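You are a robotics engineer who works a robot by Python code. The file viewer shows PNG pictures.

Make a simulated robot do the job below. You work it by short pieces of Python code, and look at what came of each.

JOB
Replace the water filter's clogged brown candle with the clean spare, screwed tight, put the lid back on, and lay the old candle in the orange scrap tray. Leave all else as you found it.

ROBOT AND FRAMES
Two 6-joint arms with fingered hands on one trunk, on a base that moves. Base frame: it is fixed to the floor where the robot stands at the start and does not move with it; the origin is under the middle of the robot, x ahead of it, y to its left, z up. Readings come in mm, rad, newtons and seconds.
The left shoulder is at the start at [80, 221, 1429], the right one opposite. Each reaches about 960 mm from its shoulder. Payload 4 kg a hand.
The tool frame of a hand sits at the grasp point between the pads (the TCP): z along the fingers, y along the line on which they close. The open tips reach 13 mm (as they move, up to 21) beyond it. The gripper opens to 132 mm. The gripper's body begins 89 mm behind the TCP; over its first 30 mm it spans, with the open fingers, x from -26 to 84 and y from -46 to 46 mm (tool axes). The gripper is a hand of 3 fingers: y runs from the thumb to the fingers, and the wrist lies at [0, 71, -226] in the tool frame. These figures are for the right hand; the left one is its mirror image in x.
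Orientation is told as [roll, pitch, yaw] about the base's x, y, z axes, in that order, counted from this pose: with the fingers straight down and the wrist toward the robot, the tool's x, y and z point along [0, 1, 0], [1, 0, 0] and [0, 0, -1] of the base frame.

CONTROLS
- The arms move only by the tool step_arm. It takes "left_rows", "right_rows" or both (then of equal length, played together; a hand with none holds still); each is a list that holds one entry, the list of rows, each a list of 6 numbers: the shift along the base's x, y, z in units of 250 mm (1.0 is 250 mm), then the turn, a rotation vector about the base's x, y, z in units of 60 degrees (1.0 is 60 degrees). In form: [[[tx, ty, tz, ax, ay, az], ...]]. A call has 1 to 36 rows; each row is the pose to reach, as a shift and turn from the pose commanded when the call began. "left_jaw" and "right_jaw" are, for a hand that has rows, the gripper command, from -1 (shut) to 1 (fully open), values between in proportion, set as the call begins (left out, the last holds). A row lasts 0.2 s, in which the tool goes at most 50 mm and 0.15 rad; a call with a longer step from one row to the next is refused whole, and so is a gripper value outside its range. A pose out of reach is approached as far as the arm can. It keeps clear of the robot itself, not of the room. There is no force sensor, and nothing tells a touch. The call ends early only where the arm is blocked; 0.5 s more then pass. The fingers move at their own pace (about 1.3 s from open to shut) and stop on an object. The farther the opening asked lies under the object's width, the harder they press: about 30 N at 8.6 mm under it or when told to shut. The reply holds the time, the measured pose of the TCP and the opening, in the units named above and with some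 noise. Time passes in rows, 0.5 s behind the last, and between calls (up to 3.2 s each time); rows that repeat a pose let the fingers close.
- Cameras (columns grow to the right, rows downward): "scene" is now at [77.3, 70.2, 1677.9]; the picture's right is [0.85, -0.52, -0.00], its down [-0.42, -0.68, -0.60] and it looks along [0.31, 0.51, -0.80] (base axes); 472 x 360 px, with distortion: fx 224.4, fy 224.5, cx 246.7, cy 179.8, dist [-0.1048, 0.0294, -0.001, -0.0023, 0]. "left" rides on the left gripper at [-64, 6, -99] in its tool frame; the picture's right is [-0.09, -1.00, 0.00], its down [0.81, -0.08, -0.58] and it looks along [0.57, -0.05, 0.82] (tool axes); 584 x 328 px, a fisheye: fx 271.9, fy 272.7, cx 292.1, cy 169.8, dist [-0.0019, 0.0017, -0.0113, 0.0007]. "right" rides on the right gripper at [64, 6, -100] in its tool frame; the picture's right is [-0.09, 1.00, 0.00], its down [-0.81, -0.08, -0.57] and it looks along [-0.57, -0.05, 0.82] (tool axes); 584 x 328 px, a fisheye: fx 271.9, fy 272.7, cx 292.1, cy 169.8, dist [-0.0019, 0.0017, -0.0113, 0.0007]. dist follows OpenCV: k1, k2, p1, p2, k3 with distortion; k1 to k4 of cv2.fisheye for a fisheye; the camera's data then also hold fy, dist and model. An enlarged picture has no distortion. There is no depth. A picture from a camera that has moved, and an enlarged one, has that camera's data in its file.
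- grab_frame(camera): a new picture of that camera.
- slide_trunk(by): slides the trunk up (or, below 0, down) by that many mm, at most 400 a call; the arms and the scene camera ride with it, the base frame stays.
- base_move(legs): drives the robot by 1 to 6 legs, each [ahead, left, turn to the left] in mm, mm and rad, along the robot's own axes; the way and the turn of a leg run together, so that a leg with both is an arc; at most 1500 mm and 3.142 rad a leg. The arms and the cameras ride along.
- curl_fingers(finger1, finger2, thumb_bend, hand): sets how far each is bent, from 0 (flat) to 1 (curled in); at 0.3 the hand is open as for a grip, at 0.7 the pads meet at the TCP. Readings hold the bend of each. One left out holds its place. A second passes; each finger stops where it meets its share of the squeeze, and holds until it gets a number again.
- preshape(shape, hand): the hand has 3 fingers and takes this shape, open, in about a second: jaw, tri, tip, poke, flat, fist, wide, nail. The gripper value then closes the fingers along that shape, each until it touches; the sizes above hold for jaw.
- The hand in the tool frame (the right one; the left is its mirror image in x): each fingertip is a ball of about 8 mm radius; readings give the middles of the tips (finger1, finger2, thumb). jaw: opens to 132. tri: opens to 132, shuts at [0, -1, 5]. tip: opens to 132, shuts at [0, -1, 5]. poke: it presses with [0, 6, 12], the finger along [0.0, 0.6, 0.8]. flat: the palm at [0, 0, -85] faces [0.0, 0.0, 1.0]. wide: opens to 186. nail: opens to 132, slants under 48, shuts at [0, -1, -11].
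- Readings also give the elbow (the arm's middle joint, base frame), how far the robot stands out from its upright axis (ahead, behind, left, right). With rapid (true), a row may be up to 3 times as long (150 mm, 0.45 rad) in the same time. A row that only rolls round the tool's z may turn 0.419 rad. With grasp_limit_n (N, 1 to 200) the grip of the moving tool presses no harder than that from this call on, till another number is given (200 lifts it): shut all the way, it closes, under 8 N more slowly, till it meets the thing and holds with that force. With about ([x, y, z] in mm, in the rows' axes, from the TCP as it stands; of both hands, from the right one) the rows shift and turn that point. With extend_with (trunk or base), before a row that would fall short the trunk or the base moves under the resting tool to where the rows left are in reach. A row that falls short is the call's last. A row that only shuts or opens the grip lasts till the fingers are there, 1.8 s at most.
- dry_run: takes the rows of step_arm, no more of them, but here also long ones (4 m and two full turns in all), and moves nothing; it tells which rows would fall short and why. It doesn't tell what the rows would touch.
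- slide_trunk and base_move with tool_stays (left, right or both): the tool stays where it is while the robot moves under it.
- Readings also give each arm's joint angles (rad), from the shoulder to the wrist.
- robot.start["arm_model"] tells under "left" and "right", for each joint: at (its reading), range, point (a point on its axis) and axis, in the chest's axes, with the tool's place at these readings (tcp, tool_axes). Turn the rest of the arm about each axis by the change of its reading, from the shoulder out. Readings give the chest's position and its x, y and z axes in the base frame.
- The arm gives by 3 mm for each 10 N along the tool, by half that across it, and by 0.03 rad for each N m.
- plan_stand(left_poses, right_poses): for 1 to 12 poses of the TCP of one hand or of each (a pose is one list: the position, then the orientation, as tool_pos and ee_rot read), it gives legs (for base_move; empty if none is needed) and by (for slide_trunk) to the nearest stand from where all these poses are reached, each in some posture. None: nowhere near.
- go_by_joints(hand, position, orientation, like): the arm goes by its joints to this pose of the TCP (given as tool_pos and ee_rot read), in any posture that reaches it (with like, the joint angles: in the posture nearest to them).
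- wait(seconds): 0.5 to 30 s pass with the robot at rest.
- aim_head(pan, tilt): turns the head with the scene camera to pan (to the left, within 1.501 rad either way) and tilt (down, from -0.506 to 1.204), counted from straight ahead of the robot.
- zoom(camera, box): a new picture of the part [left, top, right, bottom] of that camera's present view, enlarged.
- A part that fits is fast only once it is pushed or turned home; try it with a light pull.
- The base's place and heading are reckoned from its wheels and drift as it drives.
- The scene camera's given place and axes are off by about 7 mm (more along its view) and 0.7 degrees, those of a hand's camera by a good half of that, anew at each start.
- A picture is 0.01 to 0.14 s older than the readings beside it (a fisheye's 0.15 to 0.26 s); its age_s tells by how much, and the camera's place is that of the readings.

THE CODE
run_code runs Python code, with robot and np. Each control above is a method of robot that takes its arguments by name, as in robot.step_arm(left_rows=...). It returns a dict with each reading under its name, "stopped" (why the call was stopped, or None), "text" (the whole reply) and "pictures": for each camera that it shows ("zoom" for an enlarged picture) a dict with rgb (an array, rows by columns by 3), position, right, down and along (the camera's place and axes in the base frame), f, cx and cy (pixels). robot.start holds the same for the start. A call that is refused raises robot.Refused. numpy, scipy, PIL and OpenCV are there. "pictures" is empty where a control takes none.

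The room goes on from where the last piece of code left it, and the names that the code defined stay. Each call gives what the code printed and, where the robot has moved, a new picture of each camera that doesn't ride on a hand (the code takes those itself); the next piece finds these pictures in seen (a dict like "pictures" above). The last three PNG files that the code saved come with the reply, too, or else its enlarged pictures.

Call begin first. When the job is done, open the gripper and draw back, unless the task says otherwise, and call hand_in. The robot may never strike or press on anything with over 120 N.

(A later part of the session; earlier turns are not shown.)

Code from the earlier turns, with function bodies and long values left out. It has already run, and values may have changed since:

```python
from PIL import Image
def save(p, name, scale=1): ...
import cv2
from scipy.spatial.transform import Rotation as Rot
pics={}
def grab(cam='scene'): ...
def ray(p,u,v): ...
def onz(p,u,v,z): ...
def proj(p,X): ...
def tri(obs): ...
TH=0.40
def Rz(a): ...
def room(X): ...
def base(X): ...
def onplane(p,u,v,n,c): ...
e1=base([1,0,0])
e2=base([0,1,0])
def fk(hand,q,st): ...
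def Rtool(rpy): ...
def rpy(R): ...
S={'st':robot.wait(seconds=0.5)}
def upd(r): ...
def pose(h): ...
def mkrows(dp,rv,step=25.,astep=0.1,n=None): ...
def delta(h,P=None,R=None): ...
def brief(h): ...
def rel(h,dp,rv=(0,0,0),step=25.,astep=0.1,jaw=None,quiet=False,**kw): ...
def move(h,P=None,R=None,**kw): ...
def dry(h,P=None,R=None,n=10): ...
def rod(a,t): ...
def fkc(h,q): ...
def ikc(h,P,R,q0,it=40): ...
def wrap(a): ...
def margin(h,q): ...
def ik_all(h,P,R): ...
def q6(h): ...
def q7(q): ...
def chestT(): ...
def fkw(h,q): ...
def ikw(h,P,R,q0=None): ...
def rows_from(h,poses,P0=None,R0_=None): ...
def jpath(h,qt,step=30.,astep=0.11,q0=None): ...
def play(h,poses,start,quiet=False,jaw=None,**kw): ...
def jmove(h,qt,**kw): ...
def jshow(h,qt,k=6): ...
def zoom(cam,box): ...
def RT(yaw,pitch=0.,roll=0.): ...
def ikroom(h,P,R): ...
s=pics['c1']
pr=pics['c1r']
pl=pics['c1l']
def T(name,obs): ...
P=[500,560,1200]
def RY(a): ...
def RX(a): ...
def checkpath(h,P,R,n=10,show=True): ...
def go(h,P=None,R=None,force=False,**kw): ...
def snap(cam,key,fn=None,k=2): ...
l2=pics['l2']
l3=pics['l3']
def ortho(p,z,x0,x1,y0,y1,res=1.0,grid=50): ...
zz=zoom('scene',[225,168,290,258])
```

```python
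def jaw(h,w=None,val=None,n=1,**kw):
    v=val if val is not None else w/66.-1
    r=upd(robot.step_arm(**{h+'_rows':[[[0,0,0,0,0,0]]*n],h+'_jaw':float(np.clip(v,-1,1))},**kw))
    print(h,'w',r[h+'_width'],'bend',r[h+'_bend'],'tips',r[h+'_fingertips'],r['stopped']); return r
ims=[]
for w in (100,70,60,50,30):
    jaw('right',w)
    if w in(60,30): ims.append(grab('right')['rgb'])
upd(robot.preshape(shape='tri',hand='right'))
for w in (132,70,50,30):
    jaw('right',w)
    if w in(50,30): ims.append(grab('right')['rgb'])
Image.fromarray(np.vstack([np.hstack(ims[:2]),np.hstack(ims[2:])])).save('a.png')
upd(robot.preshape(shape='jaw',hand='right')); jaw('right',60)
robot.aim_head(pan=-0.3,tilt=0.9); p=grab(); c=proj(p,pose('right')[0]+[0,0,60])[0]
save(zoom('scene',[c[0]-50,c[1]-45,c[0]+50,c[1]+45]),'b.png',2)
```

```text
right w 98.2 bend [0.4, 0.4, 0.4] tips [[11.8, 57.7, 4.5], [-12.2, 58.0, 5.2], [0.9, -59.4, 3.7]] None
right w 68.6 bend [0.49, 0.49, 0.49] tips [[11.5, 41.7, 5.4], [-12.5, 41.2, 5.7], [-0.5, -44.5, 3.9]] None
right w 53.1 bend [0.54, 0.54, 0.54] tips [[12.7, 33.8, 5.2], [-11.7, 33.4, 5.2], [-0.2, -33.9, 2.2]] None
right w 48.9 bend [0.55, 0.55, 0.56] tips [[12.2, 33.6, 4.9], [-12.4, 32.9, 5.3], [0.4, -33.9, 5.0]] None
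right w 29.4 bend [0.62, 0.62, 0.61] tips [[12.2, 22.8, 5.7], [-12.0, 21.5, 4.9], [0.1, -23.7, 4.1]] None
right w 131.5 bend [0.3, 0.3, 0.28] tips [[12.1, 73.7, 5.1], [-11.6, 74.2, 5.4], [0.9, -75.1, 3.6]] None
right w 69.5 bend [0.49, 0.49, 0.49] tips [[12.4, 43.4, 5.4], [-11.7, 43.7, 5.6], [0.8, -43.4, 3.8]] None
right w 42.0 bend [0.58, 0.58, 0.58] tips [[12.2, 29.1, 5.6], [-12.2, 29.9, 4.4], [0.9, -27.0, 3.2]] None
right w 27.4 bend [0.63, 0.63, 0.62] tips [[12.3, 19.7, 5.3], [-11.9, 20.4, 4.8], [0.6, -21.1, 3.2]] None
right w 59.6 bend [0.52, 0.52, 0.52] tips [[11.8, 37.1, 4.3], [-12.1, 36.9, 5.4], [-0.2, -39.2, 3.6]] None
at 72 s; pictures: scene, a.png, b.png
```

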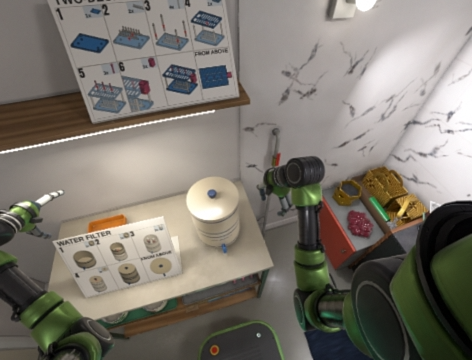

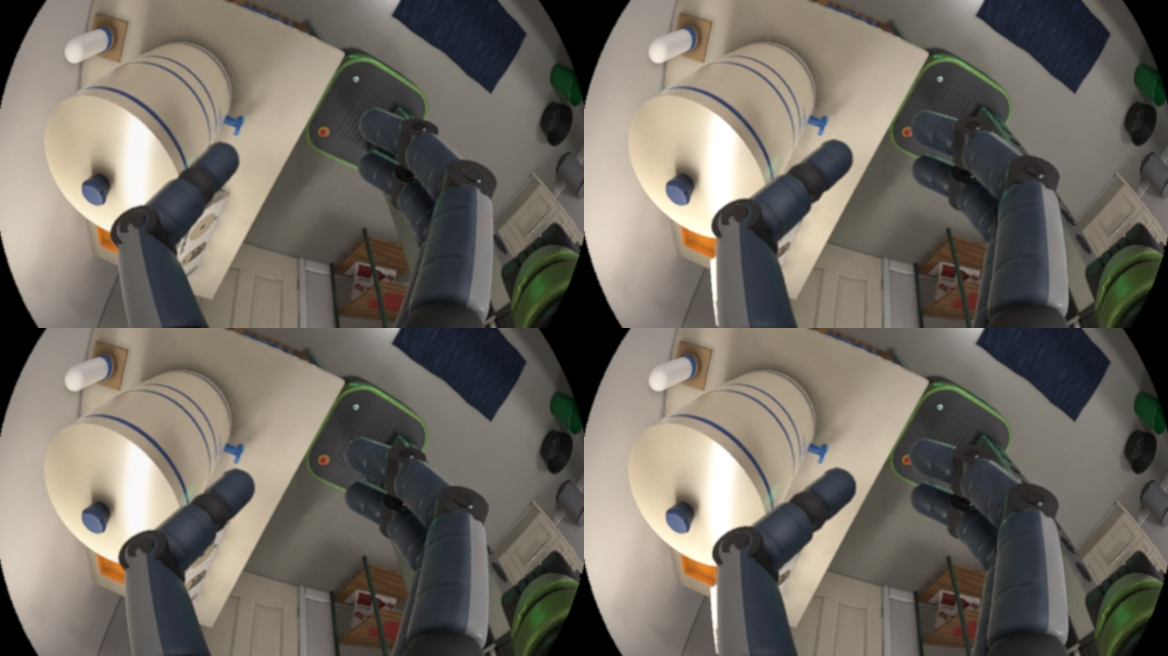

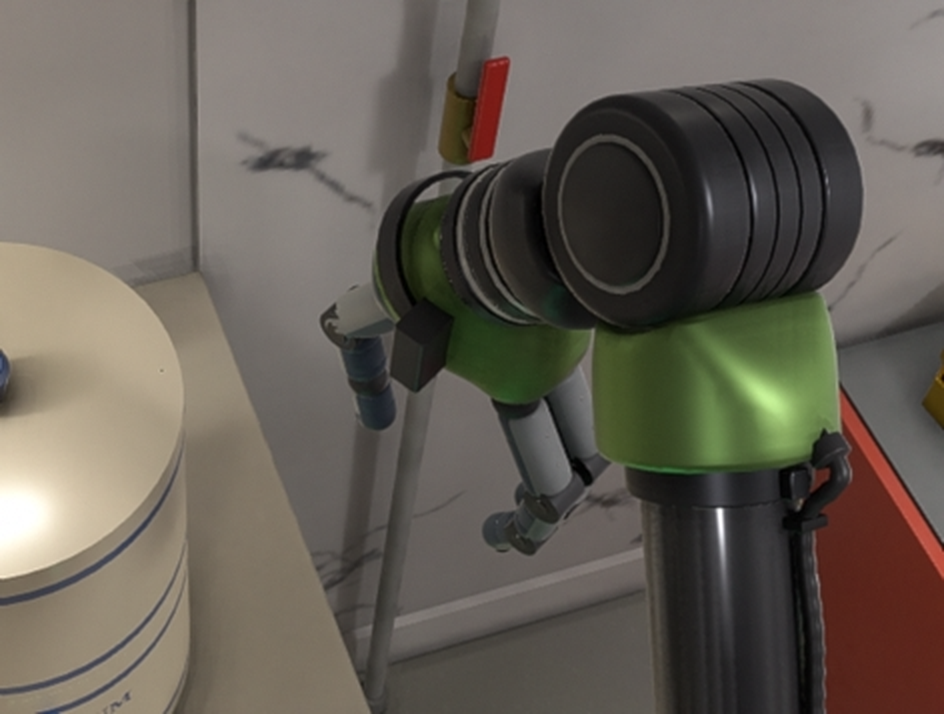

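```python
jaw('right',132)
CAL={'right':[],'left':[],'scene':[]}
def zoomat(cam,Xroom,half,p=None):
    p=grab(cam) if p is None else p
    c=proj(p,base(Xroom))[0]; H,W=p['rgb'].shape[:2]
    cx=np.clip(c[0],half,W-half); cy=np.clip(c[1],half,H-half)
    z=zoom(cam,[cx-half,cy-half,cx+half,cy+half]); z['parent']=p; return z
def calshot(h,X=(530,700,950),half=110):
    upd(robot.wait(seconds=0.7)); p=grab(h); p['tool']=pose(h); z=zoomat(h,X,half,p); CAL[h].append(z); return z
plan=[([440,400,1200],RY(-0.4)@RT(-2.7)),([400,480,1170],RY(-0.7)@RT(-2.7)),([440,560,1200],RY(-0.5)@RT(-2.2)),([380,600,1150],RY(-0.9)@RT(-2.3)),([420,520,1190],RY(-0.6)@RX(0.4)@RT(-2.6)),([400,480,1160],RY(-0.8)@RX(0.3)@RT(-1.9))]
for P,R in plan: print(ikroom('right',P,R)[0])
```

```text
right w 132.0 bend [0.3, 0.3, 0.24] tips [[11.8, 73.8, 5.7], [-12.3, 73.9, 5.5], [0.2, -75.0, 4.0]] None
(array([-0.693, -0.12 ,  2.356, -0.344, -1.216, -3.025]), -0.02)
(array([-1.106, -0.199,  2.169, -1.   , -1.007, -2.511]), 0.4)
(array([-0.96 ,  0.124,  2.063, -0.297, -1.17 ,  2.959]), 0.04)
(array([-1.302, -0.016,  1.844, -1.15 , -0.88 , -2.671]), 0.33)
(array([-0.846, -0.218,  2.229, -0.307, -0.633, -2.876]), 0.13)
(array([-0.761, -0.38 ,  2.247,  0.408, -0.581,  2.059]), 0.32)
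at 73 s; pictures: scene
```

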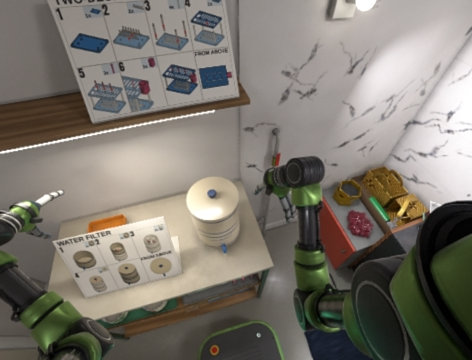

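```python
CAMT={'right':(np.array([64,6,-100.]),np.array([[-0.09,1,0],[-0.81,-0.08,-0.57],[-0.57,-0.05,0.82]])),'left':(np.array([-64,6,-99.]),np.array([[-0.09,-1,0],[0.81,-0.08,-0.58],[0.57,-0.05,0.82]]))}
def vcam(h,P,R):
    o,A=CAMT[h]; A=A@R.T
    return dict(position=P+R@o,right=A[0],down=A[1],along=A[2],f=271.9,fy=272.7,cx=292.1,cy=169.8,dist=[-0.0019,0.0017,-0.0113,0.0007],model='fisheye')
rng=np.random.default_rng(0)
cands=[]
for i in range(1500):
    P=np.array([rng.uniform(380,520),rng.uniform(350,640),rng.uniform(1190,1230)])
    R=RY(rng.uniform(-0.9,0))@RX(rng.uniform(-0.3,0.5))@RT(rng.uniform(-2.9,-1.6))
    uv=proj(vcam('right',base(P),R),base([530,680,950]))[0]
    if not(200<uv[0]<400 and 70<uv[1]<260): continue
    q,ok=ikw('right',base(P),R,[-0.6,0,2,0.3,-1.2,2.5])
    if ok and margin('right',q).min()>0.15 and q[5]>0 and q[4]<-0.5: cands.append((P,R,q))
print(len(cands))
sel=[cands[0]]
def dd(a,b): return np.linalg.norm(a[0]-b[0])/250+Rot.from_matrix(a[1]@b[1].T).magnitude()
for k in range(8): sel.append(max(cands,key=lambda c:min(dd(c,s_) for s_ in sel)))
sel.sort(key=lambda c:c[2][5])
for P,R,q in sel: print(P.round(0),rpy(Rz(-TH)@R).round(2),q.round(2),room(fkw('right',q)[2][4]).round(0),room(fkw('right',q)[2][2]).round(0))
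```

```text
330
[ 469.  428. 1192.] [ 0.89  0.33 -1.39] [-0.38 -0.28  2.24  0.9  -0.95  1.44] [ 317.  285. 1303.] [  10.  164. 1207.]
[ 387.  398. 1200.] [ 0.43  0.85 -1.96] [-0.37 -0.6   2.38  1.22 -0.53  1.7 ] [ 225.  247. 1283.] [ -94.  125. 1246.]
[ 514.  586. 1208.] [ 0.69  0.4  -1.38] [-0.64  0.13  1.94  0.7  -0.98  1.85] [ 398.  428. 1340.] [ 141.  239. 1211.]
[ 489.  453. 1214.] [-0.    0.48 -1.95] [-0.3   0.1   2.11  0.84 -1.33  2.44] [ 428.  297. 1382.] [ 144.  211. 1209.]
[ 463.  611. 1217.] [ 0.86 -0.09 -1.76] [-1.09  0.27  1.83 -0.42 -1.21  2.44] [ 284.  587. 1370.] [ 137.  311. 1227.]
[ 516.  476. 1224.] [ 0.69  0.1  -2.15] [-0.82  0.18  2.03 -0.39 -1.27  2.67] [ 348.  482. 1391.] [ 145.  266. 1216.]
[ 516.  612. 1217.] [ 0.16 -0.13 -2.03] [-0.8   0.63  1.5   0.06 -1.54  2.77] [ 466.  590. 1447.] [ 249.  368. 1298.]
[ 422.  584. 1216.] [ 0.48  0.68 -1.87] [-0.92 -0.1   2.15 -0.01 -0.62  2.78] [ 270.  443. 1328.] [  74.  190. 1201.]
[ 517.  351. 1221.] [ 0.07  0.56 -2.53] [-0.25 -0.1   2.31  0.35 -0.99  2.79] [ 361.  262. 1374.] [  73.  189. 1201.]
at 73 s; pictures: none, as the robot has not moved
```

```python
for P,R,q in sel:
    r=jmove('right',q,quiet=True)
    if r['stopped']: print(r['stopped']); break
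    z=calshot('right',(530,680,950),100)
brief('right')
ims=[cv2.resize(z['rgb'],(400,400)) for z in CAL['right']]
print([z['rgb'].shape for z in CAL['right']][:2],{k:v for k,v in z.items() if k not in('rgb','parent')},{k:v for k,v in z['parent'].items() if k not in('rgb','parent')})
Image.fromarray(np.vstack([np.hstack(ims[i:i+3]) for i in (0,3,6)])).save('a.png')
```

```text
right room [ 521.6  353.4 1217.5] rpy(room) [ 0.064  0.554 -2.532] w 132.0 q [-0.251, -0.105, 0.0, 2.302, 0.358, -0.986, 2.782] elb [  71.  191. 1201.] stop None
[(584, 584, 3), (584, 584, 3)] {'position': array([ 357.9,  447.5, 1301.4]), 'right': array([-0.53 , -0.664, -0.528]), 'down': array([-0.83 ,  0.276,  0.485]), 'along': array([-0.176,  0.695, -0.697]), 'f': 701.1, 'cx': 292.0, 'cy': 219.0, 'age_s': 0.226} {'position': array([ 357.9,  447.5, 1301.4]), 'right': array([-0.53 , -0.664, -0.528]), 'down': array([-0.83 ,  0.276,  0.485]), 'along': array([-0.176,  0.695, -0.697]), 'f': 271.9, 'cx': 292.1, 'cy': 169.8, 'fy': 272.7, 'dist': array([-0.002,  0.002, -0.011,  0.001]), 'model': 'fisheye', 'age_s': 0.226, 'tool': (array([ 342.8,  528.6, 1217.5]), array([[ 0.827, -0.453,  0.334],
       [-0.56 , -0.72 ,  0.41 ],
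       [ 0.054, -0.526, -0.849]]))}
at 101 s; pictures: scene, a.png
```

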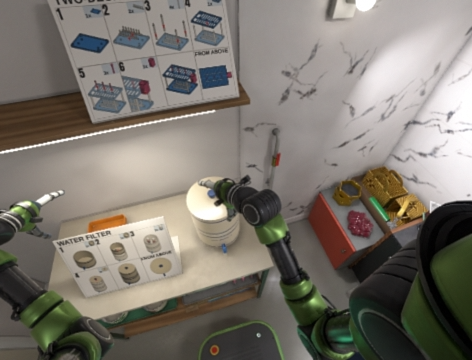

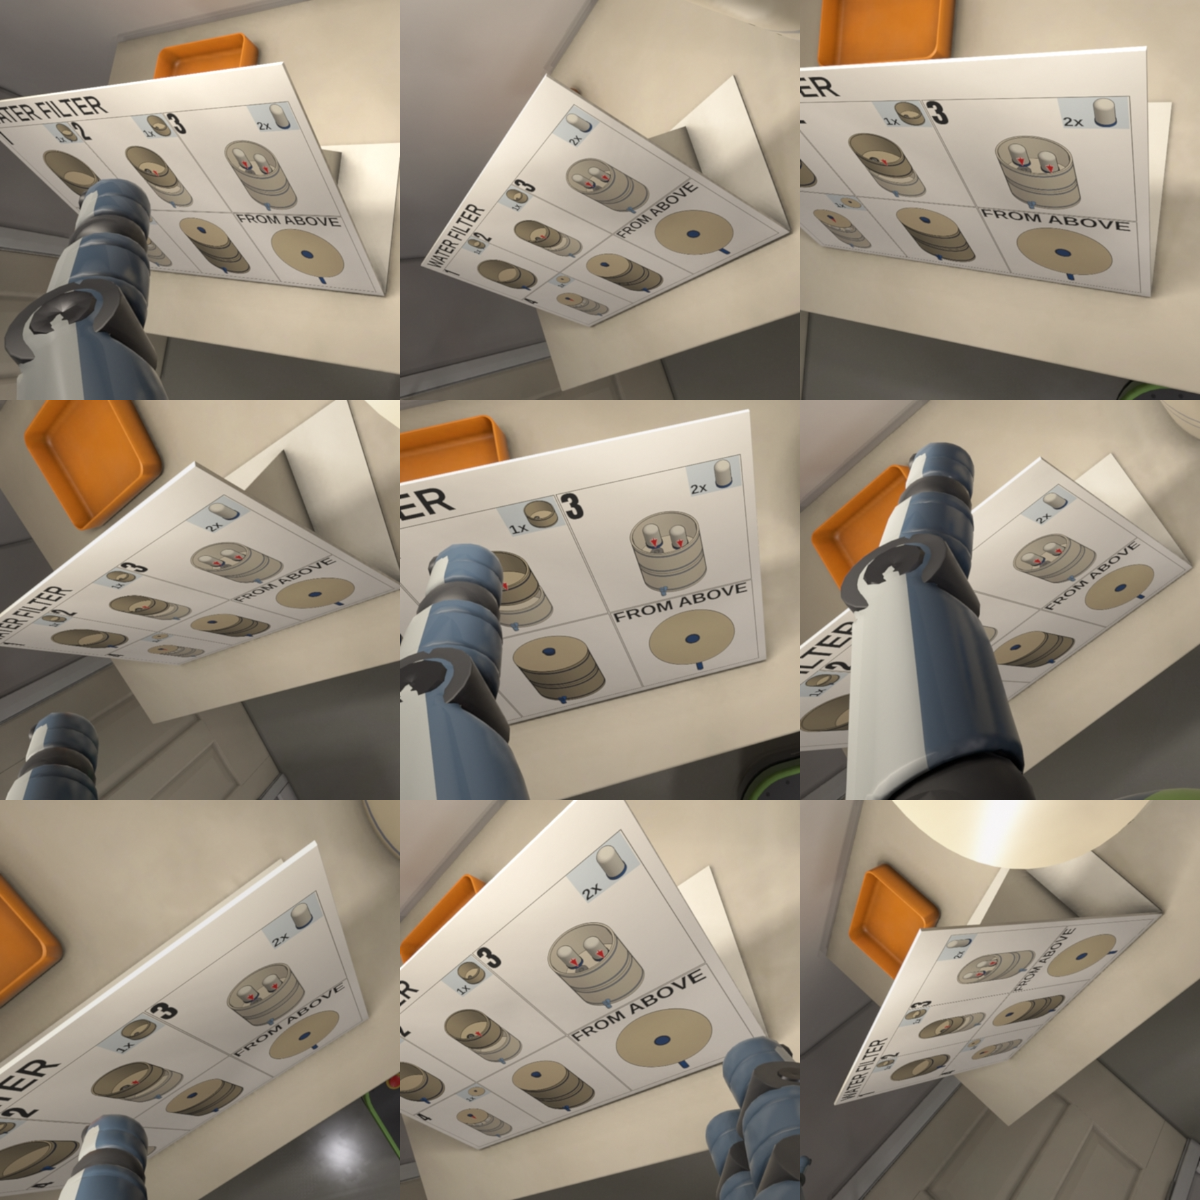

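```python
READY_R=np.array([0.144,0.071,2.264,0.426,-1.747,2.654]); READY_L=np.array([0.187,0.066,2.263,0.45,-1.75,2.635])
jmove('right',READY_R)
for pan,tilt in [(0.0,0.9),(0.3,0.9),(-0.1,1.1)]:
    robot.aim_head(pan=pan,tilt=tilt); upd(robot.wait(seconds=0.5)); z=zoomat('scene',(530,720,950),45); CAL['scene'].append(z)
cands=[]
for i in range(2500):
    P=np.array([rng.uniform(380,520),rng.uniform(620,1000),rng.uniform(1190,1230)])
    R=RY(rng.uniform(-0.9,0))@RX(rng.uniform(-0.5,0.4))@RT(rng.uniform(1.4,2.9))
    uv=proj(vcam('left',base(P),R),base([530,720,950]))[0]
    if not(210<uv[0]<370 and 70<uv[1]<260): continue
    q,ok=ikw('left',base(P),R,[0.3,0,2,0.5,-1.2,2.3])
    if ok and margin('left',q).min()>0.15 and q[5]>0 and q[4]<-0.5: cands.append((P,R,q))
print(len(cands))
sel=[cands[0]]
for k in range(8): sel.append(max(cands,key=lambda c:min(dd(c,s_) for s_ in sel)))
sel.sort(key=lambda c:c[2][5])
q0=q6('left')
for P,R,q in sel:
    ps,_=jpath('left',q,q0=q0); q0=q
    print(P.round(0),rpy(Rz(-TH)@R).round(2),q.round(2),room(fkw('left',q)[2][4]).round(0),room(fkw('left',q)[2][2]).round(0),'minz',min(x[0][2] for x in ps).round(0))
```

```text
right room [ 470.8  175.5 1190.3] rpy(room) [ 0.004 -0.004 -2.599] w 132.0 q [0.143, 0.072, 0.0, 2.265, 0.424, -1.745, 2.653] elb [ 137.  182. 1207.] stop None
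559
[ 516.  910. 1227.] [-0.81  0.17  1.8 ] [ 0.92  0.21  1.92  1.22 -1.81  1.18] [ 334.  967. 1368.] [ 145.  721. 1219.] minz 1203.0
[ 507.  653. 1194.] [-0.6  -0.14  1.54] [ 0.23 -0.03  2.29  0.72 -1.81  1.39] [ 382.  701. 1388.] [  99.  636. 1202.] minz 1194.0
[ 513.  760. 1191.] [-0.64  0.44  1.66] [ 0.73  0.08  1.95  1.37 -1.82  1.39] [ 367.  889. 1325.] [ 125.  674. 1207.] minz 1181.0
[ 395.  996. 1200.] [-0.72  0.54  2.43] [ 1.27  0.    1.99  1.37 -1.52  1.4 ] [ 186.  979. 1309.] [  87.  667. 1203.] minz 1192.0
[ 506.  997. 1220.] [-0.33  0.77  2.29] [ 1.1   0.43  1.45  1.54 -1.71  1.64] [ 319. 1099. 1324.] [ 164.  800. 1254.] minz 1197.0
[ 457.  830. 1201.] [-0.44  0.48  2.47] [ 0.85 -0.13  2.26  1.08 -1.41  1.82] [ 274.  853. 1349.] [  67.  621. 1202.] minz 1187.0
[ 504.  928. 1221.] [-0.33 -0.07  2.65] [ 0.65  0.32  1.99  0.46 -1.74  2.08] [ 420.  891. 1438.] [ 198.  724. 1235.] minz 1191.0
[ 466.  975. 1195.] [0.39 0.41 2.89] [ 1.05  0.48  1.49  1.21 -1.76  2.3 ] [ 344. 1094. 1358.] [ 178.  808. 1263.] minz 1186.0
[ 514.  679. 1209.] [-0.37 -0.14  2.62] [ 0.    0.15  2.2   0.03 -1.7   2.48] [ 438.  629. 1427.] [ 168.  630. 1213.] minz 1166.0
at 108 s; pictures: scene, 133_zoom.png, 137_zoom.png, 141_zoom.png
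```

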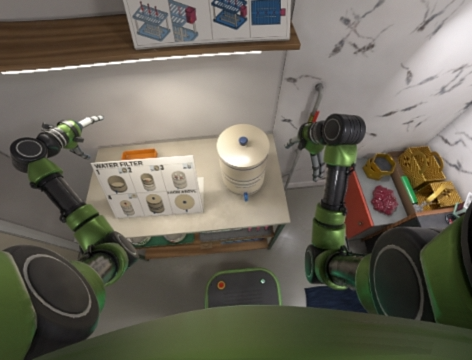

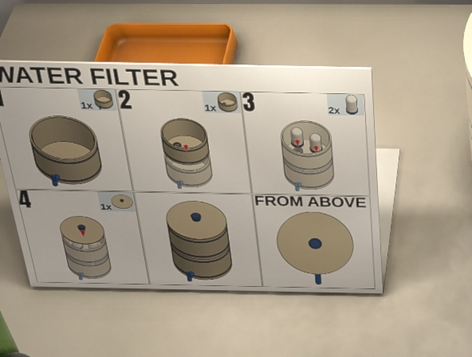

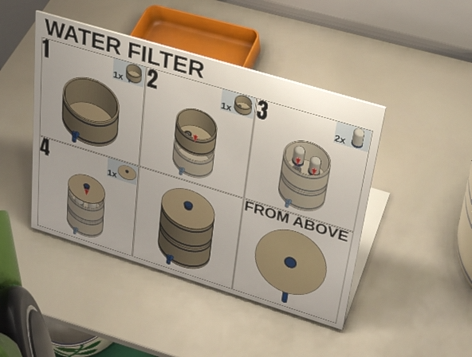

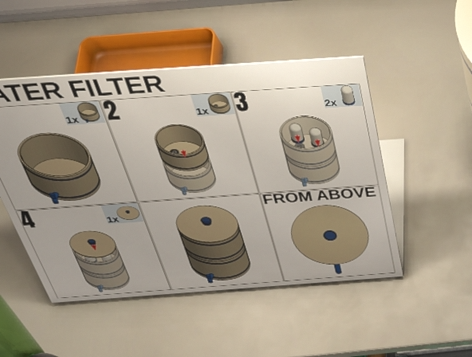

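```python
for P,R,q in sel:
    r=jmove('left',q,quiet=True)
    if r['stopped']: print(r['stopped']); break
    z=calshot('left',(530,720,950),100)
jmove('left',READY_L)
# card plane guess
cO=base([598,565,1067]); cU=base([0,1,0]); cV=base(np.array([452-598,0,797-1067.])); cV/=np.linalg.norm(cV)
def planewarp(p,O,U,V,w=430,hh=320,res=0.6):
    a=np.arange(w,-10,-res); b=np.arange(-10,hh,res); B,A=np.meshgrid(b,a,indexing='ij')
    P=O+A[...,None]*U+B[...,None]*V
    uv=proj(p,P.reshape(-1,3)).reshape(A.shape+(2,)).astype(np.float32)
    return cv2.remap(np.asarray(p['rgb']).astype(np.uint8),uv[...,0],uv[...,1],cv2.INTER_CUBIC),uv,P
ALL=[(c,z) for c in ('scene','right','left') for z in CAL[c]]
W=[planewarp(z,cO,cU,cV) for c,z in ALL]
ims=[cv2.resize(w[0],(290,218),interpolation=cv2.INTER_AREA) for w in W]+[np.zeros((218,290,3),np.uint8)]*4
Image.fromarray(np.vstack([np.hstack(ims[i:i+5]) for i in range(0,25,5)])).save('a.png')
```

```text
left room [ 471.7  654.  1189.5] rpy(room) [0.    0.    2.599] w 131.8 q [0.178, 0.07, 0.0, 2.262, 0.443, -1.747, 2.637] elb [ 138.  643. 1210.] stop None
at 139 s; pictures: scene, a.png
```

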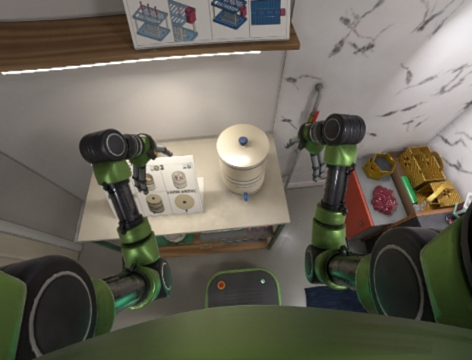

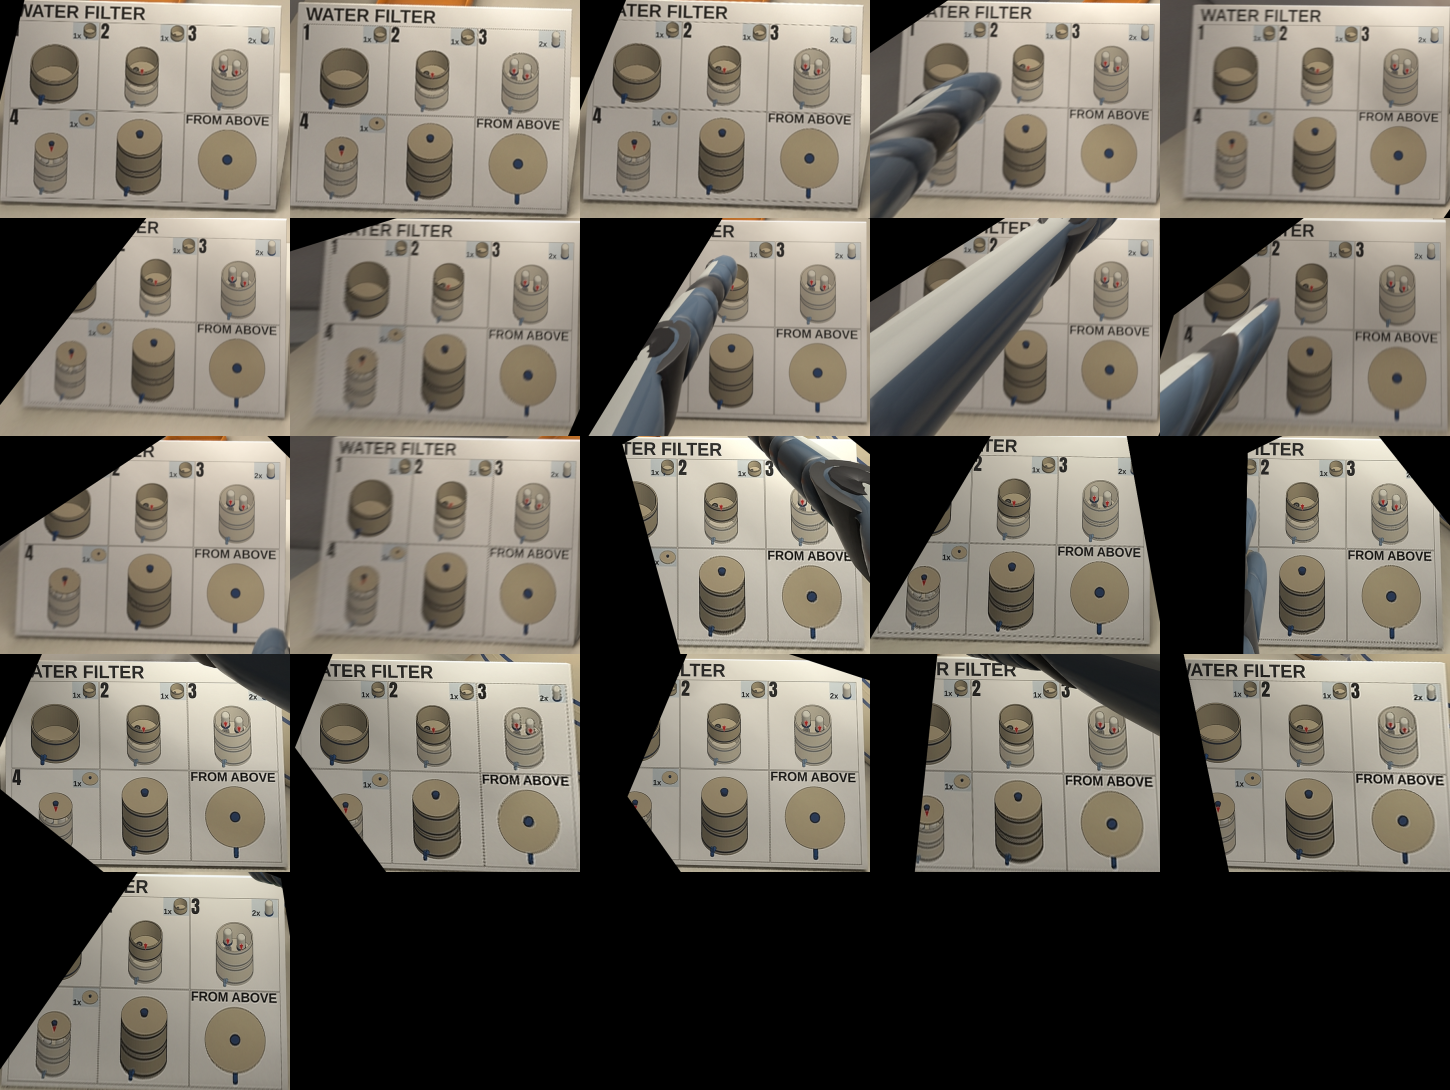

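```python
from scipy.optimize import least_squares
def g(im): 
    x=cv2.cvtColor(im,cv2.COLOR_RGB2GRAY).astype(np.float32); return cv2.GaussianBlur(x,(0,0),1.5)
ref=g(W[1][0]); hs=26
cs=cv2.goodFeaturesToTrack(ref,60,0.03,35,blockSize=15)[:,0].round().astype(int)
cs=[c for c in cs if 60<c[0]<ref.shape[1]-70 and 45<c[1]<ref.shape[0]-60]
OBS=[]
for vi,(im,uv,P) in enumerate(W):
    G=g(im); blk=(im.sum(2)==0); ob=[]
    for k,(x,y) in enumerate(cs):
        t=ref[y-hs:y+hs+1,x-hs:x+hs+1]; m=40
        x0=max(0,x-hs-m);y0=max(0,y-hs-m); sub=G[y0:y+hs+m+1,x0:x+hs+m+1]
        res=cv2.matchTemplate(sub,t,cv2.TM_CCOEFF_NORMED); _,mx,_,(a,b)=cv2.minMaxLoc(res)
        if mx<0.88 or a<1 or b<1 or a>=res.shape[1]-1 or b>=res.shape[0]-1: continue
        da=0.5*(res[b,a-1]-res[b,a+1])/(res[b,a-1]-2*mx+res[b,a+1]); db=0.5*(res[b-1,a]-res[b+1,a])/(res[b-1,a]-2*mx+res[b+1,a])
        xx=x0+a+hs+da; yy=y0+b+hs+db
        if blk[int(yy)-hs:int(yy)+hs,int(xx)-hs:int(xx)+hs].any(): continue
        u=cv2.getRectSubPix(uv[...,0].copy(),(1,1),(xx,yy))[0,0]; v=cv2.getRectSubPix(uv[...,1].copy(),(1,1),(xx,yy))[0,0]
        ob.append((vi,k,u,v))
    OBS+=ob
print(len(cs),[sum(o[0]==i for o in OBS) for i in range(len(W))])
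def corrected(p,c6,par=None):
    par=p.get('parent',p) if par is None else par
    B=np.array([par['right'],par['down'],par['along']]).T
    Rw=Rot.from_rotvec(B@c6[3:]).as_matrix(); q=dict(p)
    q['position']=np.array(p['position'])+B@c6[:3]
    for k in('right','down','along'): q[k]=Rw@np.array(p[k])
    return q
X0=np.array([W[1][2][y,x] for x,y in cs]); OB=np.array(OBS); names=['scene','right','left']; nv=len(ALL)
def resid(x):
    C=x[:18].reshape(3,6); V=x[18:18+6*nv].reshape(nv,6); X=X0+x[18+6*nv:].reshape(-1,3); out=[]
    for i,(c,z) in enumerate(ALL):
        o=OB[OB[:,0]==i]
        if len(o)==0: continue
        q=corrected(z,(C[names.index(c)]+V[i])*[1,1,1,.001,.001,.001])
        out.append(((proj(q,X[o[:,1].astype(int)])-o[:,2:])/0.6).ravel())
    out.append((C/np.array([[7,7,10,12,12,12],[4,4,5,7,7,7],[4,4,5,7,7,7]])).ravel()); out.append((V/np.array([.5,.5,.5,2,2,2])).ravel()); out.append(x[18+6*nv:]/50)
    return np.concatenate(out)
sol=least_squares(resid,np.zeros(18+6*nv+X0.size),loss='soft_l1',max_nfev=30)
C=sol.x[:18].reshape(3,6); print(C); cov=np.linalg.inv(sol.jac.T@sol.jac); print(np.sqrt(np.diag(cov))[:18].reshape(3,6))
print('rms px',np.median(np.abs(sol.fun[:2*len(OB)]))*0.6); print(sol.x[18:18+6*nv].reshape(nv,6).round(1))
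```

```text
37 [37, 37, 37, 18, 18, 22, 18, 19, 12, 24, 30, 12, 7, 10, 8, 15, 14, 12, 12, 13, 13]
[[  2.386  -3.748  -1.243   4.158   3.006 -16.142]
 [ -2.306  -0.815  -5.223  -7.38   -4.015  -3.186]
 [  3.947   0.019   0.885   3.18    7.155  -0.21 ]]
[[2.217 2.513 2.385 2.868 2.65  1.942]
 [0.694 0.7   0.846 1.72  1.597 1.598]
 [0.71  0.632 0.865 1.564 1.584 1.708]]
rms px 0.07923255218514669
[[-0.  -0.   0.   0.1 -0.1 -0. ]
 [ 0.  -0.   0.   0.1  0.4 -0.2]
 [ 0.  -0.  -0.1 -0.1 -0.2 -0.1]
 [ 0.2 -0.3 -0.1  1.9  0.2  0.6]
 [ 0.   0.  -0.7 -1.7 -0.   1. ]
 [-0.1  0.6 -0.3 -1.4 -0.1 -0.1]
 [-0.2  0.1  0.2 -0.3 -1.3 -0.3]
 [-0.1 -0.4  0.   1.4 -0.5 -0.5]
 [ 0.7  0.6  0.2 -1.9  2.2 -0.1]
 [-0.1 -0.3  0.3  1.   0.   0.6]
 [-0.1 -0.2  0.   0.8  0.6 -0.7]
 [-0.1  0.1  0.  -0.5 -0.9 -0.6]
 [ 0.   0.1  0.  -0.4 -0.3  0.2]
 [ 0.   0.5  0.  -2.7 -0.1 -0.6]
 [-0.2 -0.2 -0.2  0.8 -1.1  1. ]
 [ 0.   0.  -0.1 -0.8  0.5  0.3]
 [ 0.3 -0.3  0.1  2.3  1.9  0.5]
 [-0.2  0.2  0.3 -0.5 -0.5 -1. ]
 [ 0.2 -0.1  0.2  0.3  1.1  0.2]
 [ 0.   0.1 -0.2 -0.2  0.5  0.1]
 [-0.1 -0.3 -0.3  1.2 -1.3 -0.7]]
at 139 s; pictures: none, as the robot has not moved
```

```python
CORR={n:C[i]*[1,1,1,.001,.001,.001] for i,n in enumerate(names)}
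def cgrab(cam):
    raw=grab(cam); q=corrected(raw,CORR[cam]); q['raw']=raw; q['cam']=cam
    if cam!='scene': q['tool']=pose(cam)
    return q
def czoom(cam,Xroom,half,p=None):
    p=cgrab(cam) if p is None else p
    c=proj(p,base(Xroom))[0]; H,Wd=p['rgb'].shape[:2]
    cx=np.clip(c[0],half,Wd-half); cy=np.clip(c[1],half,H-half)
    z=zoom(cam,[cx-half,cy-half,cx+half,cy+half])
    q=corrected(z,CORR[cam],par=p['raw']); q['cam']=cam; q['full']=p
    return q
def circ(c,r,n=72): 
    a=np.linspace(0,2*np.pi,n); return np.array(c,float)+np.stack([r*np.cos(a),r*np.sin(a),0*a],1)
def overlay(p,curves,k=2,col=(0,255,0),dots=False):
    im=cv2.resize(np.asarray(p['rgb']).astype(np.uint8),None,fx=k,fy=k,interpolation=cv2.INTER_CUBIC)
    for cu in curves:
        uv=(proj(p,np.atleast_2d(cu)@Rz(TH).T)+0.5)*k-0.5
        if len(uv)==1: cv2.drawMarker(im,tuple(int(round(x)) for x in uv[0]),(255,0,0),cv2.MARKER_CROSS,12,1)
        else:
            for u in uv: cv2.circle(im,(int(u[0]*16),int(u[1]*16)),16,col,-1,cv2.LINE_AA,4)
    return im
def side(ims,fn,hh=None):
    hh=hh or max(i.shape[0] for i in ims)
    Image.fromarray(np.hstack([cv2.resize(i,(int(i.shape[1]*hh/i.shape[0]),hh),interpolation=cv2.INTER_AREA if i.shape[0]>hh else cv2.INTER_CUBIC) for i in ims])).save(fn)
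go('left',[560,600,1190],RY(-0.4)@RT(2.4)); go('right',[590,220,1180],RT(-2.3)); robot.aim_head(pan=0,tilt=0.9); upd(robot.wait(seconds=0.7))
K=[626,360,1085]
Z=[czoom('scene',K,35),czoom('left',K,110),czoom('right',K,140)]
side([overlay(z,[circ([626,360,1078],104),circ([626,360,1105],16,24)],k=1.2) for z in Z],'a.png',640)
```

```text
path margin 0.31 q [ 0.06  0.04  2.16  0.51 -1.3   2.35] wrist [ 424.  648. 1378.] elbow [ 126.  633. 1206.]
left room [ 557.5  599.9 1189.3] rpy(room) [-0.271  0.292  2.361] w 131.8 q [0.054, 0.026, 0.0, 2.185, 0.511, -1.307, 2.358] elb [ 124.  635. 1206.] stop None
  path margin 0.27 q [ 0.04  0.36  1.81  0.52 -1.67  2.45] wrist [ 543.  167. 1406.] elbow [ 241.  181. 1242.]
right room [ 590.3  223.8 1181.2] rpy(room) [ 0.001  0.001 -2.302] w 132.0 q [0.035, 0.354, 0.0, 1.838, 0.522, -1.681, 2.457] elb [ 240.  183. 1242.] stop None
at 144 s; pictures: scene
```

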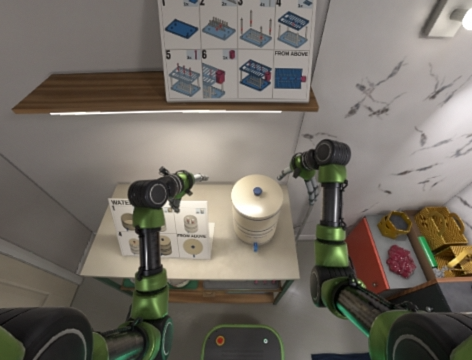

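View /workdir/runs/start0/a.png

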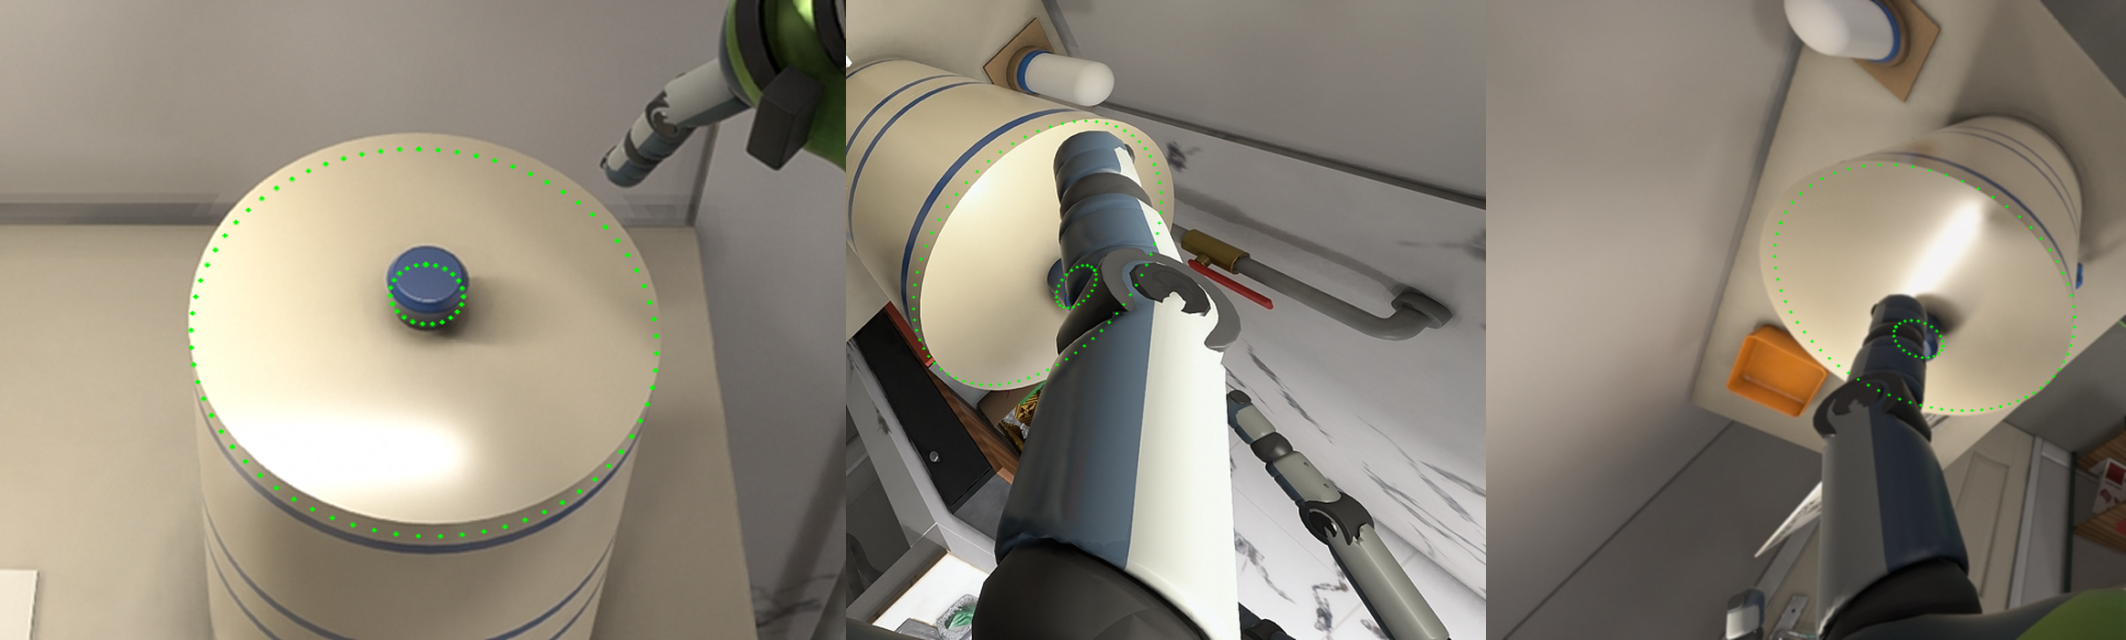

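```python
def side(ims,fn,hh=None):
    hh=hh or max(i.shape[0] for i in ims)
    tw=sum(i.shape[1]/i.shape[0] for i in ims); hh=int(min(hh,1900/tw))
    Image.fromarray(np.hstack([cv2.resize(i,(int(i.shape[1]*hh/i.shape[0]),hh),interpolation=cv2.INTER_AREA if i.shape[0]>hh else cv2.INTER_CUBIC) for i in ims])).save(fn)
def lookpose(h,X,R,d,down=0.):
    o,A=CAMT[h]; v=A[2]*np.cos(down)+A[1]*np.sin(down)
    return room(base(X)-R@(o+v*d))
K=[632,361,1095]
Rr=RT(-2.0); Pr=lookpose('right',K,Rr,230); print(Pr)
Rl=RY(-0.3)@RX(-0.4)@RT(2.7); Pl=lookpose('left',K,Rl,300); print(Pl)
checkpath('right',base(Pr),Rr); checkpath('left',base(Pl),Rl)
```

```text
[ 690.725  328.075 1183.6  ]
[ 639.477  510.887 1198.039]
  path margin 0.34 q [-0.13  0.68  1.3   0.58 -1.56  2.25] wrist [ 661.  264. 1409.] elbow [ 335.  222. 1309.]
  path margin 0.23 q [-0.    0.25  1.85  0.65 -1.13  2.77] wrist [ 521.  627. 1366.] elbow [ 207.  629. 1225.]
at 144 s; pictures: none, as the robot has not moved
```

```python
def sdbox(P,lo,hi):
    lo=np.array(lo,float);hi=np.array(hi,float); d=np.maximum(lo-P,P-hi); return np.linalg.norm(np.maximum(d,0),axis=1)+np.minimum(d.max(1),0)
def sdcyl(P,c,r,z0,z1):
    a=np.hypot(P[:,0]-c[0],P[:,1]-c[1])-r; b=np.maximum(z0-P[:,2],P[:,2]-z1); return np.hypot(np.maximum(a,0),np.maximum(b,0))+np.minimum(np.maximum(a,b),0)
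def sdcard(P):
    a=np.array([452,797.]); b=np.array([603,1072.]); Q=P[:,[0,2]]; t=np.clip((Q-a)@(b-a)/((b-a)@(b-a)),0,1)
    d=np.linalg.norm(Q-a-t[:,None]*(b-a),axis=1); return np.hypot(d,np.maximum(0,np.maximum(563-P[:,1],P[:,1]-990)))-3
OBST=dict(shelf=lambda P:sdbox(P,[655,195,1428],[900,1120,1800]),wall=lambda P:888-P[:,0],table=lambda P:sdbox(P,[357,163,0],[890,1168,797]),card=sdcard,
          filt=lambda P:sdcyl(P,[632,361],106,797,1085),spare=lambda P:sdcyl(P,[826,300],28,797,935),pipe=lambda P:sdcyl(P,[850,40],45,0,1250))
def body(h,q,w=132):
    P,A,pts=fkw(h,q); s=1 if h=='right' else -1; L=[]
    for t in np.linspace(0,1,6): L.append((pts[1]+(pts[2]-pts[1])*t,62,'upper'))
    for t in np.linspace(0,1,9): L.append((pts[2]+(pts[4]-pts[2])*t,58 if t<0.4 else 46,'fore'))
    L.append((pts[4],60,'wrist'))
    y=w/2+8; ky=62+w*0.08
    for v,r,n in [([0,25,-172],45,'flange'),([0,0,-120],46,'body'),([64*s,6,-105],24,'cam'),([50*s,10,-135],22,'cam'),([0,-ky,-38],14,'kn'),([12,ky,-38],14,'kn'),([-12,ky,-38],14,'kn'),([0,-48,-75],14,'kn'),([0,48,-75],24,'kn'),([0,-y,4],8,'tip'),([12,y,5],8,'tip'),([-12,y,5],8,'tip')]:
        L.append((P+A@np.array(v,float),r,n))
    return np.array([room(l[0]) for l in L]),np.array([l[1] for l in L]),[l[2] for l in L]
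def clear(h,q,w=None,skip=()):
    Pp,rr,nn=body(h,q,S['st'][h+'_width'] if w is None else w); out={}
    for k,f in OBST.items():
        if k in skip: continue
        d=f(Pp)-rr; i=np.argmin(d); out[k]=(d[i],nn[i])
    return out
def minclear(h,qs,w=None,skip=()):
    best={}
    for q in qs:
        for k,v in clear(h,q,w,skip).items():
            if k not in best or v[0]<best[k][0]: best[k]=v
    return best
def fmt(best,lim=60): return {k:(int(v[0]),v[1]) for k,v in best.items() if v[0]<lim}
def checkpath(h,P,R,n=12,show=True,skip=(),w=None):
    p0,A0=pose(h); rv=Rot.from_matrix(R@A0.T).as_rotvec(); q=q6(h); mm=9; qs=[]
    for t in np.linspace(0,1,n+1)[1:]:
        q,ok=ikw(h,p0+(np.array(P)-p0)*t,Rot.from_rotvec(rv*t).as_matrix()@A0,q); qs.append(q)
        mm=min(mm,margin(h,q).min() if ok else -9)
    b=minclear(h,qs,w,skip)
    if show: print('  path margin',round(float(mm),2),'q',q.round(2),'clear',fmt(b))
    return mm,min(v[0] for v in b.values()),b
def go(h,P=None,R=None,force=False,skip=(),minc=10,**kw):
    p0,A0=pose(h); P=p0 if P is None else base(P); R=A0 if R is None else R
    m,c,b=checkpath(h,P,R,show=not kw.get('quiet',False),skip=skip)
    if (m<0.01 or c<minc) and not force: raise Exception('path not ok: margin %f clear %s'%(m,fmt(b)))
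    return move(h,P,R,**kw)
Rr=RY(-0.4)@RX(0.2)@RT(-2.3); Pr=lookpose('right',K,Rr,230); print(Pr)
go('right',Pr,Rr); go('left',Pl,Rl); upd(robot.wait(seconds=0.7))
Z=[Z[0],czoom('left',K,110),czoom('right',K,140)]
side([overlay(z,[circ([632,361,1078],104),circ([632,361,1105],16,24)],k=1.2) for z in Z],'a.png',640)
```

```text
[ 644.673  295.562 1184.106]
  path margin 0.37 q [-0.03  0.25  1.83  0.71 -1.2   2.27] clear {'shelf': (59, 'wrist'), 'filt': (56, 'tip')}
right room [ 645.8  294.  1181.7] rpy(room) [ 0.183  0.401 -2.224] w 132.0 q [-0.024, 0.244, 0.0, 1.845, 0.702, -1.206, 2.272] elb [ 201.  193. 1223.] stop None
  path margin 0.23 q [-0.    0.25  1.85  0.65 -1.13  2.77] clear {}
left room [ 642.7  510.6 1198.8] rpy(room) [0.232 0.436 2.686] w 131.8 q [-0.009, 0.258, 0.0, 1.855, 0.644, -1.134, 2.773] elb [ 208.  628. 1226.] stop None
at 148 s; pictures: scene, a.png
```

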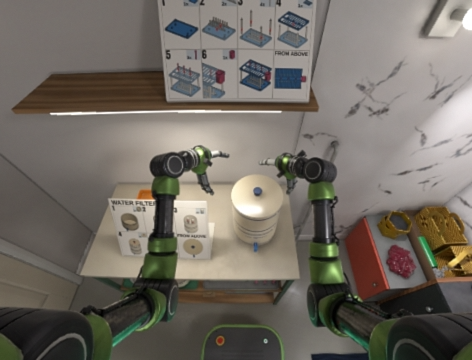

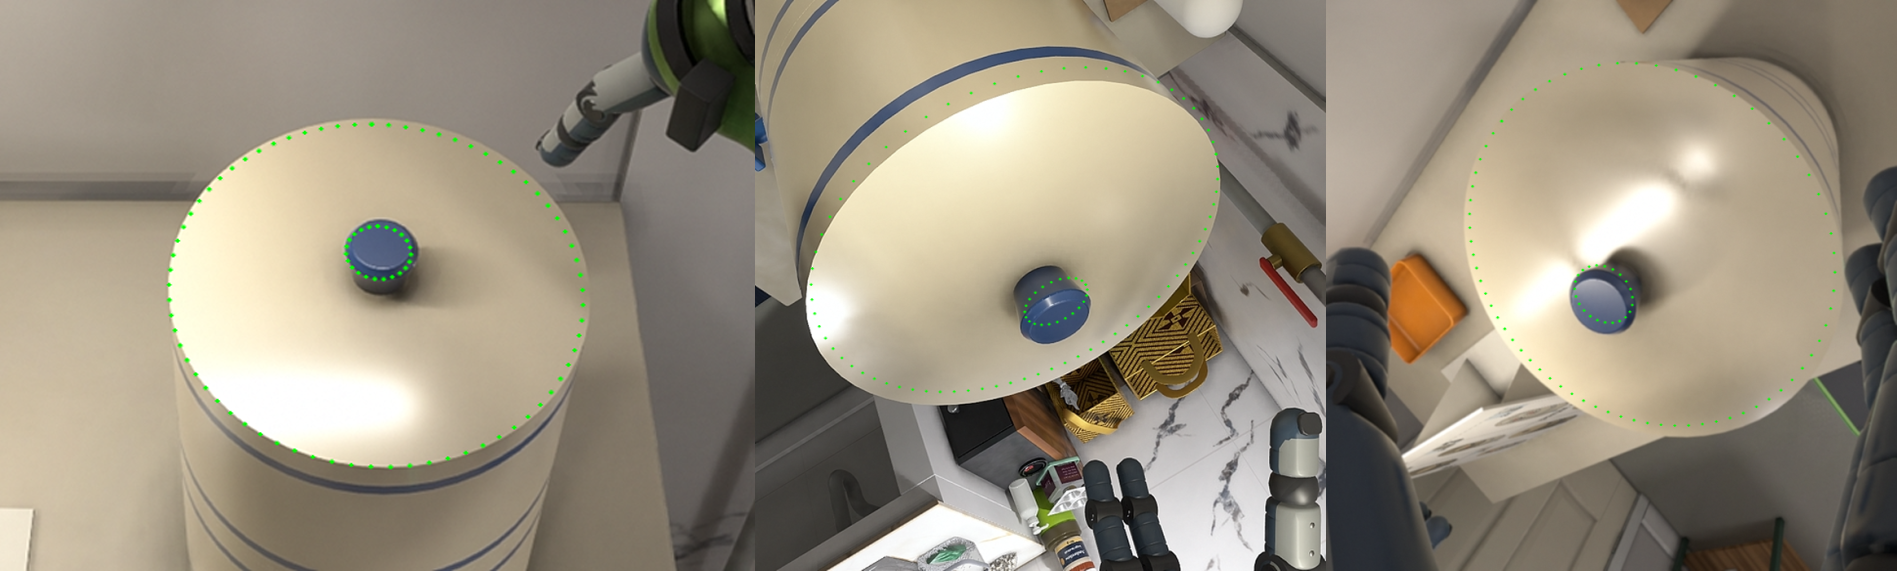

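```python
from scipy.ndimage import map_coordinates
def P2(p,X): return proj(p,np.atleast_2d(X)@Rz(TH).T)
def edgepts(p,cu,rad,sig=1.0,thr=4):
    im=cv2.GaussianBlur(np.asarray(p['rgb']).astype(np.float32),(0,0),sig); H,Wd=im.shape[:2]
    uv=P2(p,cu); t=np.gradient(uv,axis=0); nrm=np.stack([t[:,1],-t[:,0]],1); nrm/=np.linalg.norm(nrm,axis=1)[:,None]
    s=np.arange(-rad,rad+.01,0.25); out=[]
    for i in range(len(uv)):
        q=uv[i]+s[:,None]*nrm[i]
        if q.min()<1 or q[:,0].max()>Wd-2 or q[:,1].max()>H-2: continue
        v=np.stack([map_coordinates(im[...,c],[q[:,1],q[:,0]],order=1) for c in range(3)],1)
        gr=np.linalg.norm(np.gradient(v,axis=0),axis=1)*4; gr=np.convolve(gr,np.ones(5)/5,'same'); j=np.argmax(gr)
        if gr[j]>thr and 1<j<len(s)-2: out.append((i,q[j],nrm[i]))
    return out
def fitcirc(views,x0,rads=(14,8,4,3),fix=(),arcs=None,n=90):
    x=np.array(x0,float); free=[i for i in range(4) if i not in fix]
    for rad in rads:
        E=[]
        for vi,p in enumerate(views):
            e=edgepts(p,circ(x[:3],x[3],n),rad)
            if arcs and arcs[vi] is not None:
                a0,hw=arcs[vi]; e=[k for k in e if abs(wrap(k[0]*2*np.pi/(n-1)-a0))<hw]
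            E.append(e)
        def f(y):
            xx=x.copy(); xx[free]=y; o=[]
            for p,e in zip(views,E):
                if not e: continue
                uv=P2(p,circ(xx[:3],xx[3],n)); o+= [(uv[i]-q)@nn for i,q,nn in e]
            return np.array(o)
        s=least_squares(f,x[free],loss='cauchy',f_scale=max(0.7,rad/5)); x[free]=s.x
    return x,round(float(np.median(np.abs(s.fun))),2),[len(e) for e in E]
lid=fitcirc(Z,[632,361,1083,105]); print(lid)
kn=fitcirc(Z,[632,361,1111,15],rads=(5,3,2)); print(kn)
x=lid[0]; k_=kn[0]
side([overlay(z,[circ(x[:3],x[3]),circ(k_[:3],k_[3],24),circ([x[0],x[1],x[2]+4],13,24)],k=1.2) for z in Z],'a.png',640)
```

```text
(array([ 629.252,  359.836, 1084.524,  105.146]), 0.45, [89, 90, 70])
(array([ 630.627,  362.271, 1112.635,   15.81 ]), 1.1, [90, 55, 90])
at 148 s; pictures: a.png
```

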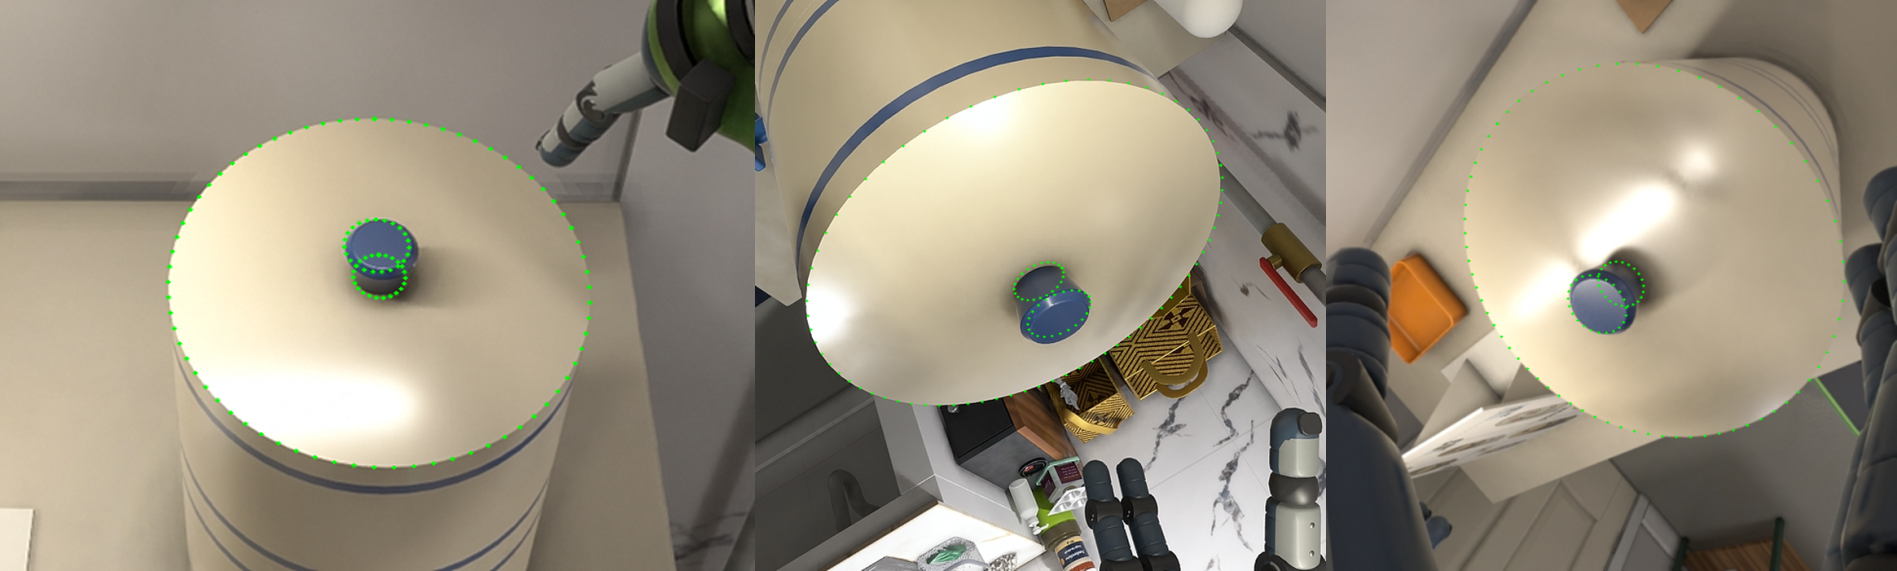

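```python
SPz=[czoom('left',[826,300,860],60),czoom('right',[826,300,860],70)]
side([overlay(z,[],k=1.6) for z in SPz],'a.png')
print([z['rgb'].shape for z in SPz])
```

```text
[(584, 584, 3), (584, 584, 3)]
at 148 s; pictures: a.png
```

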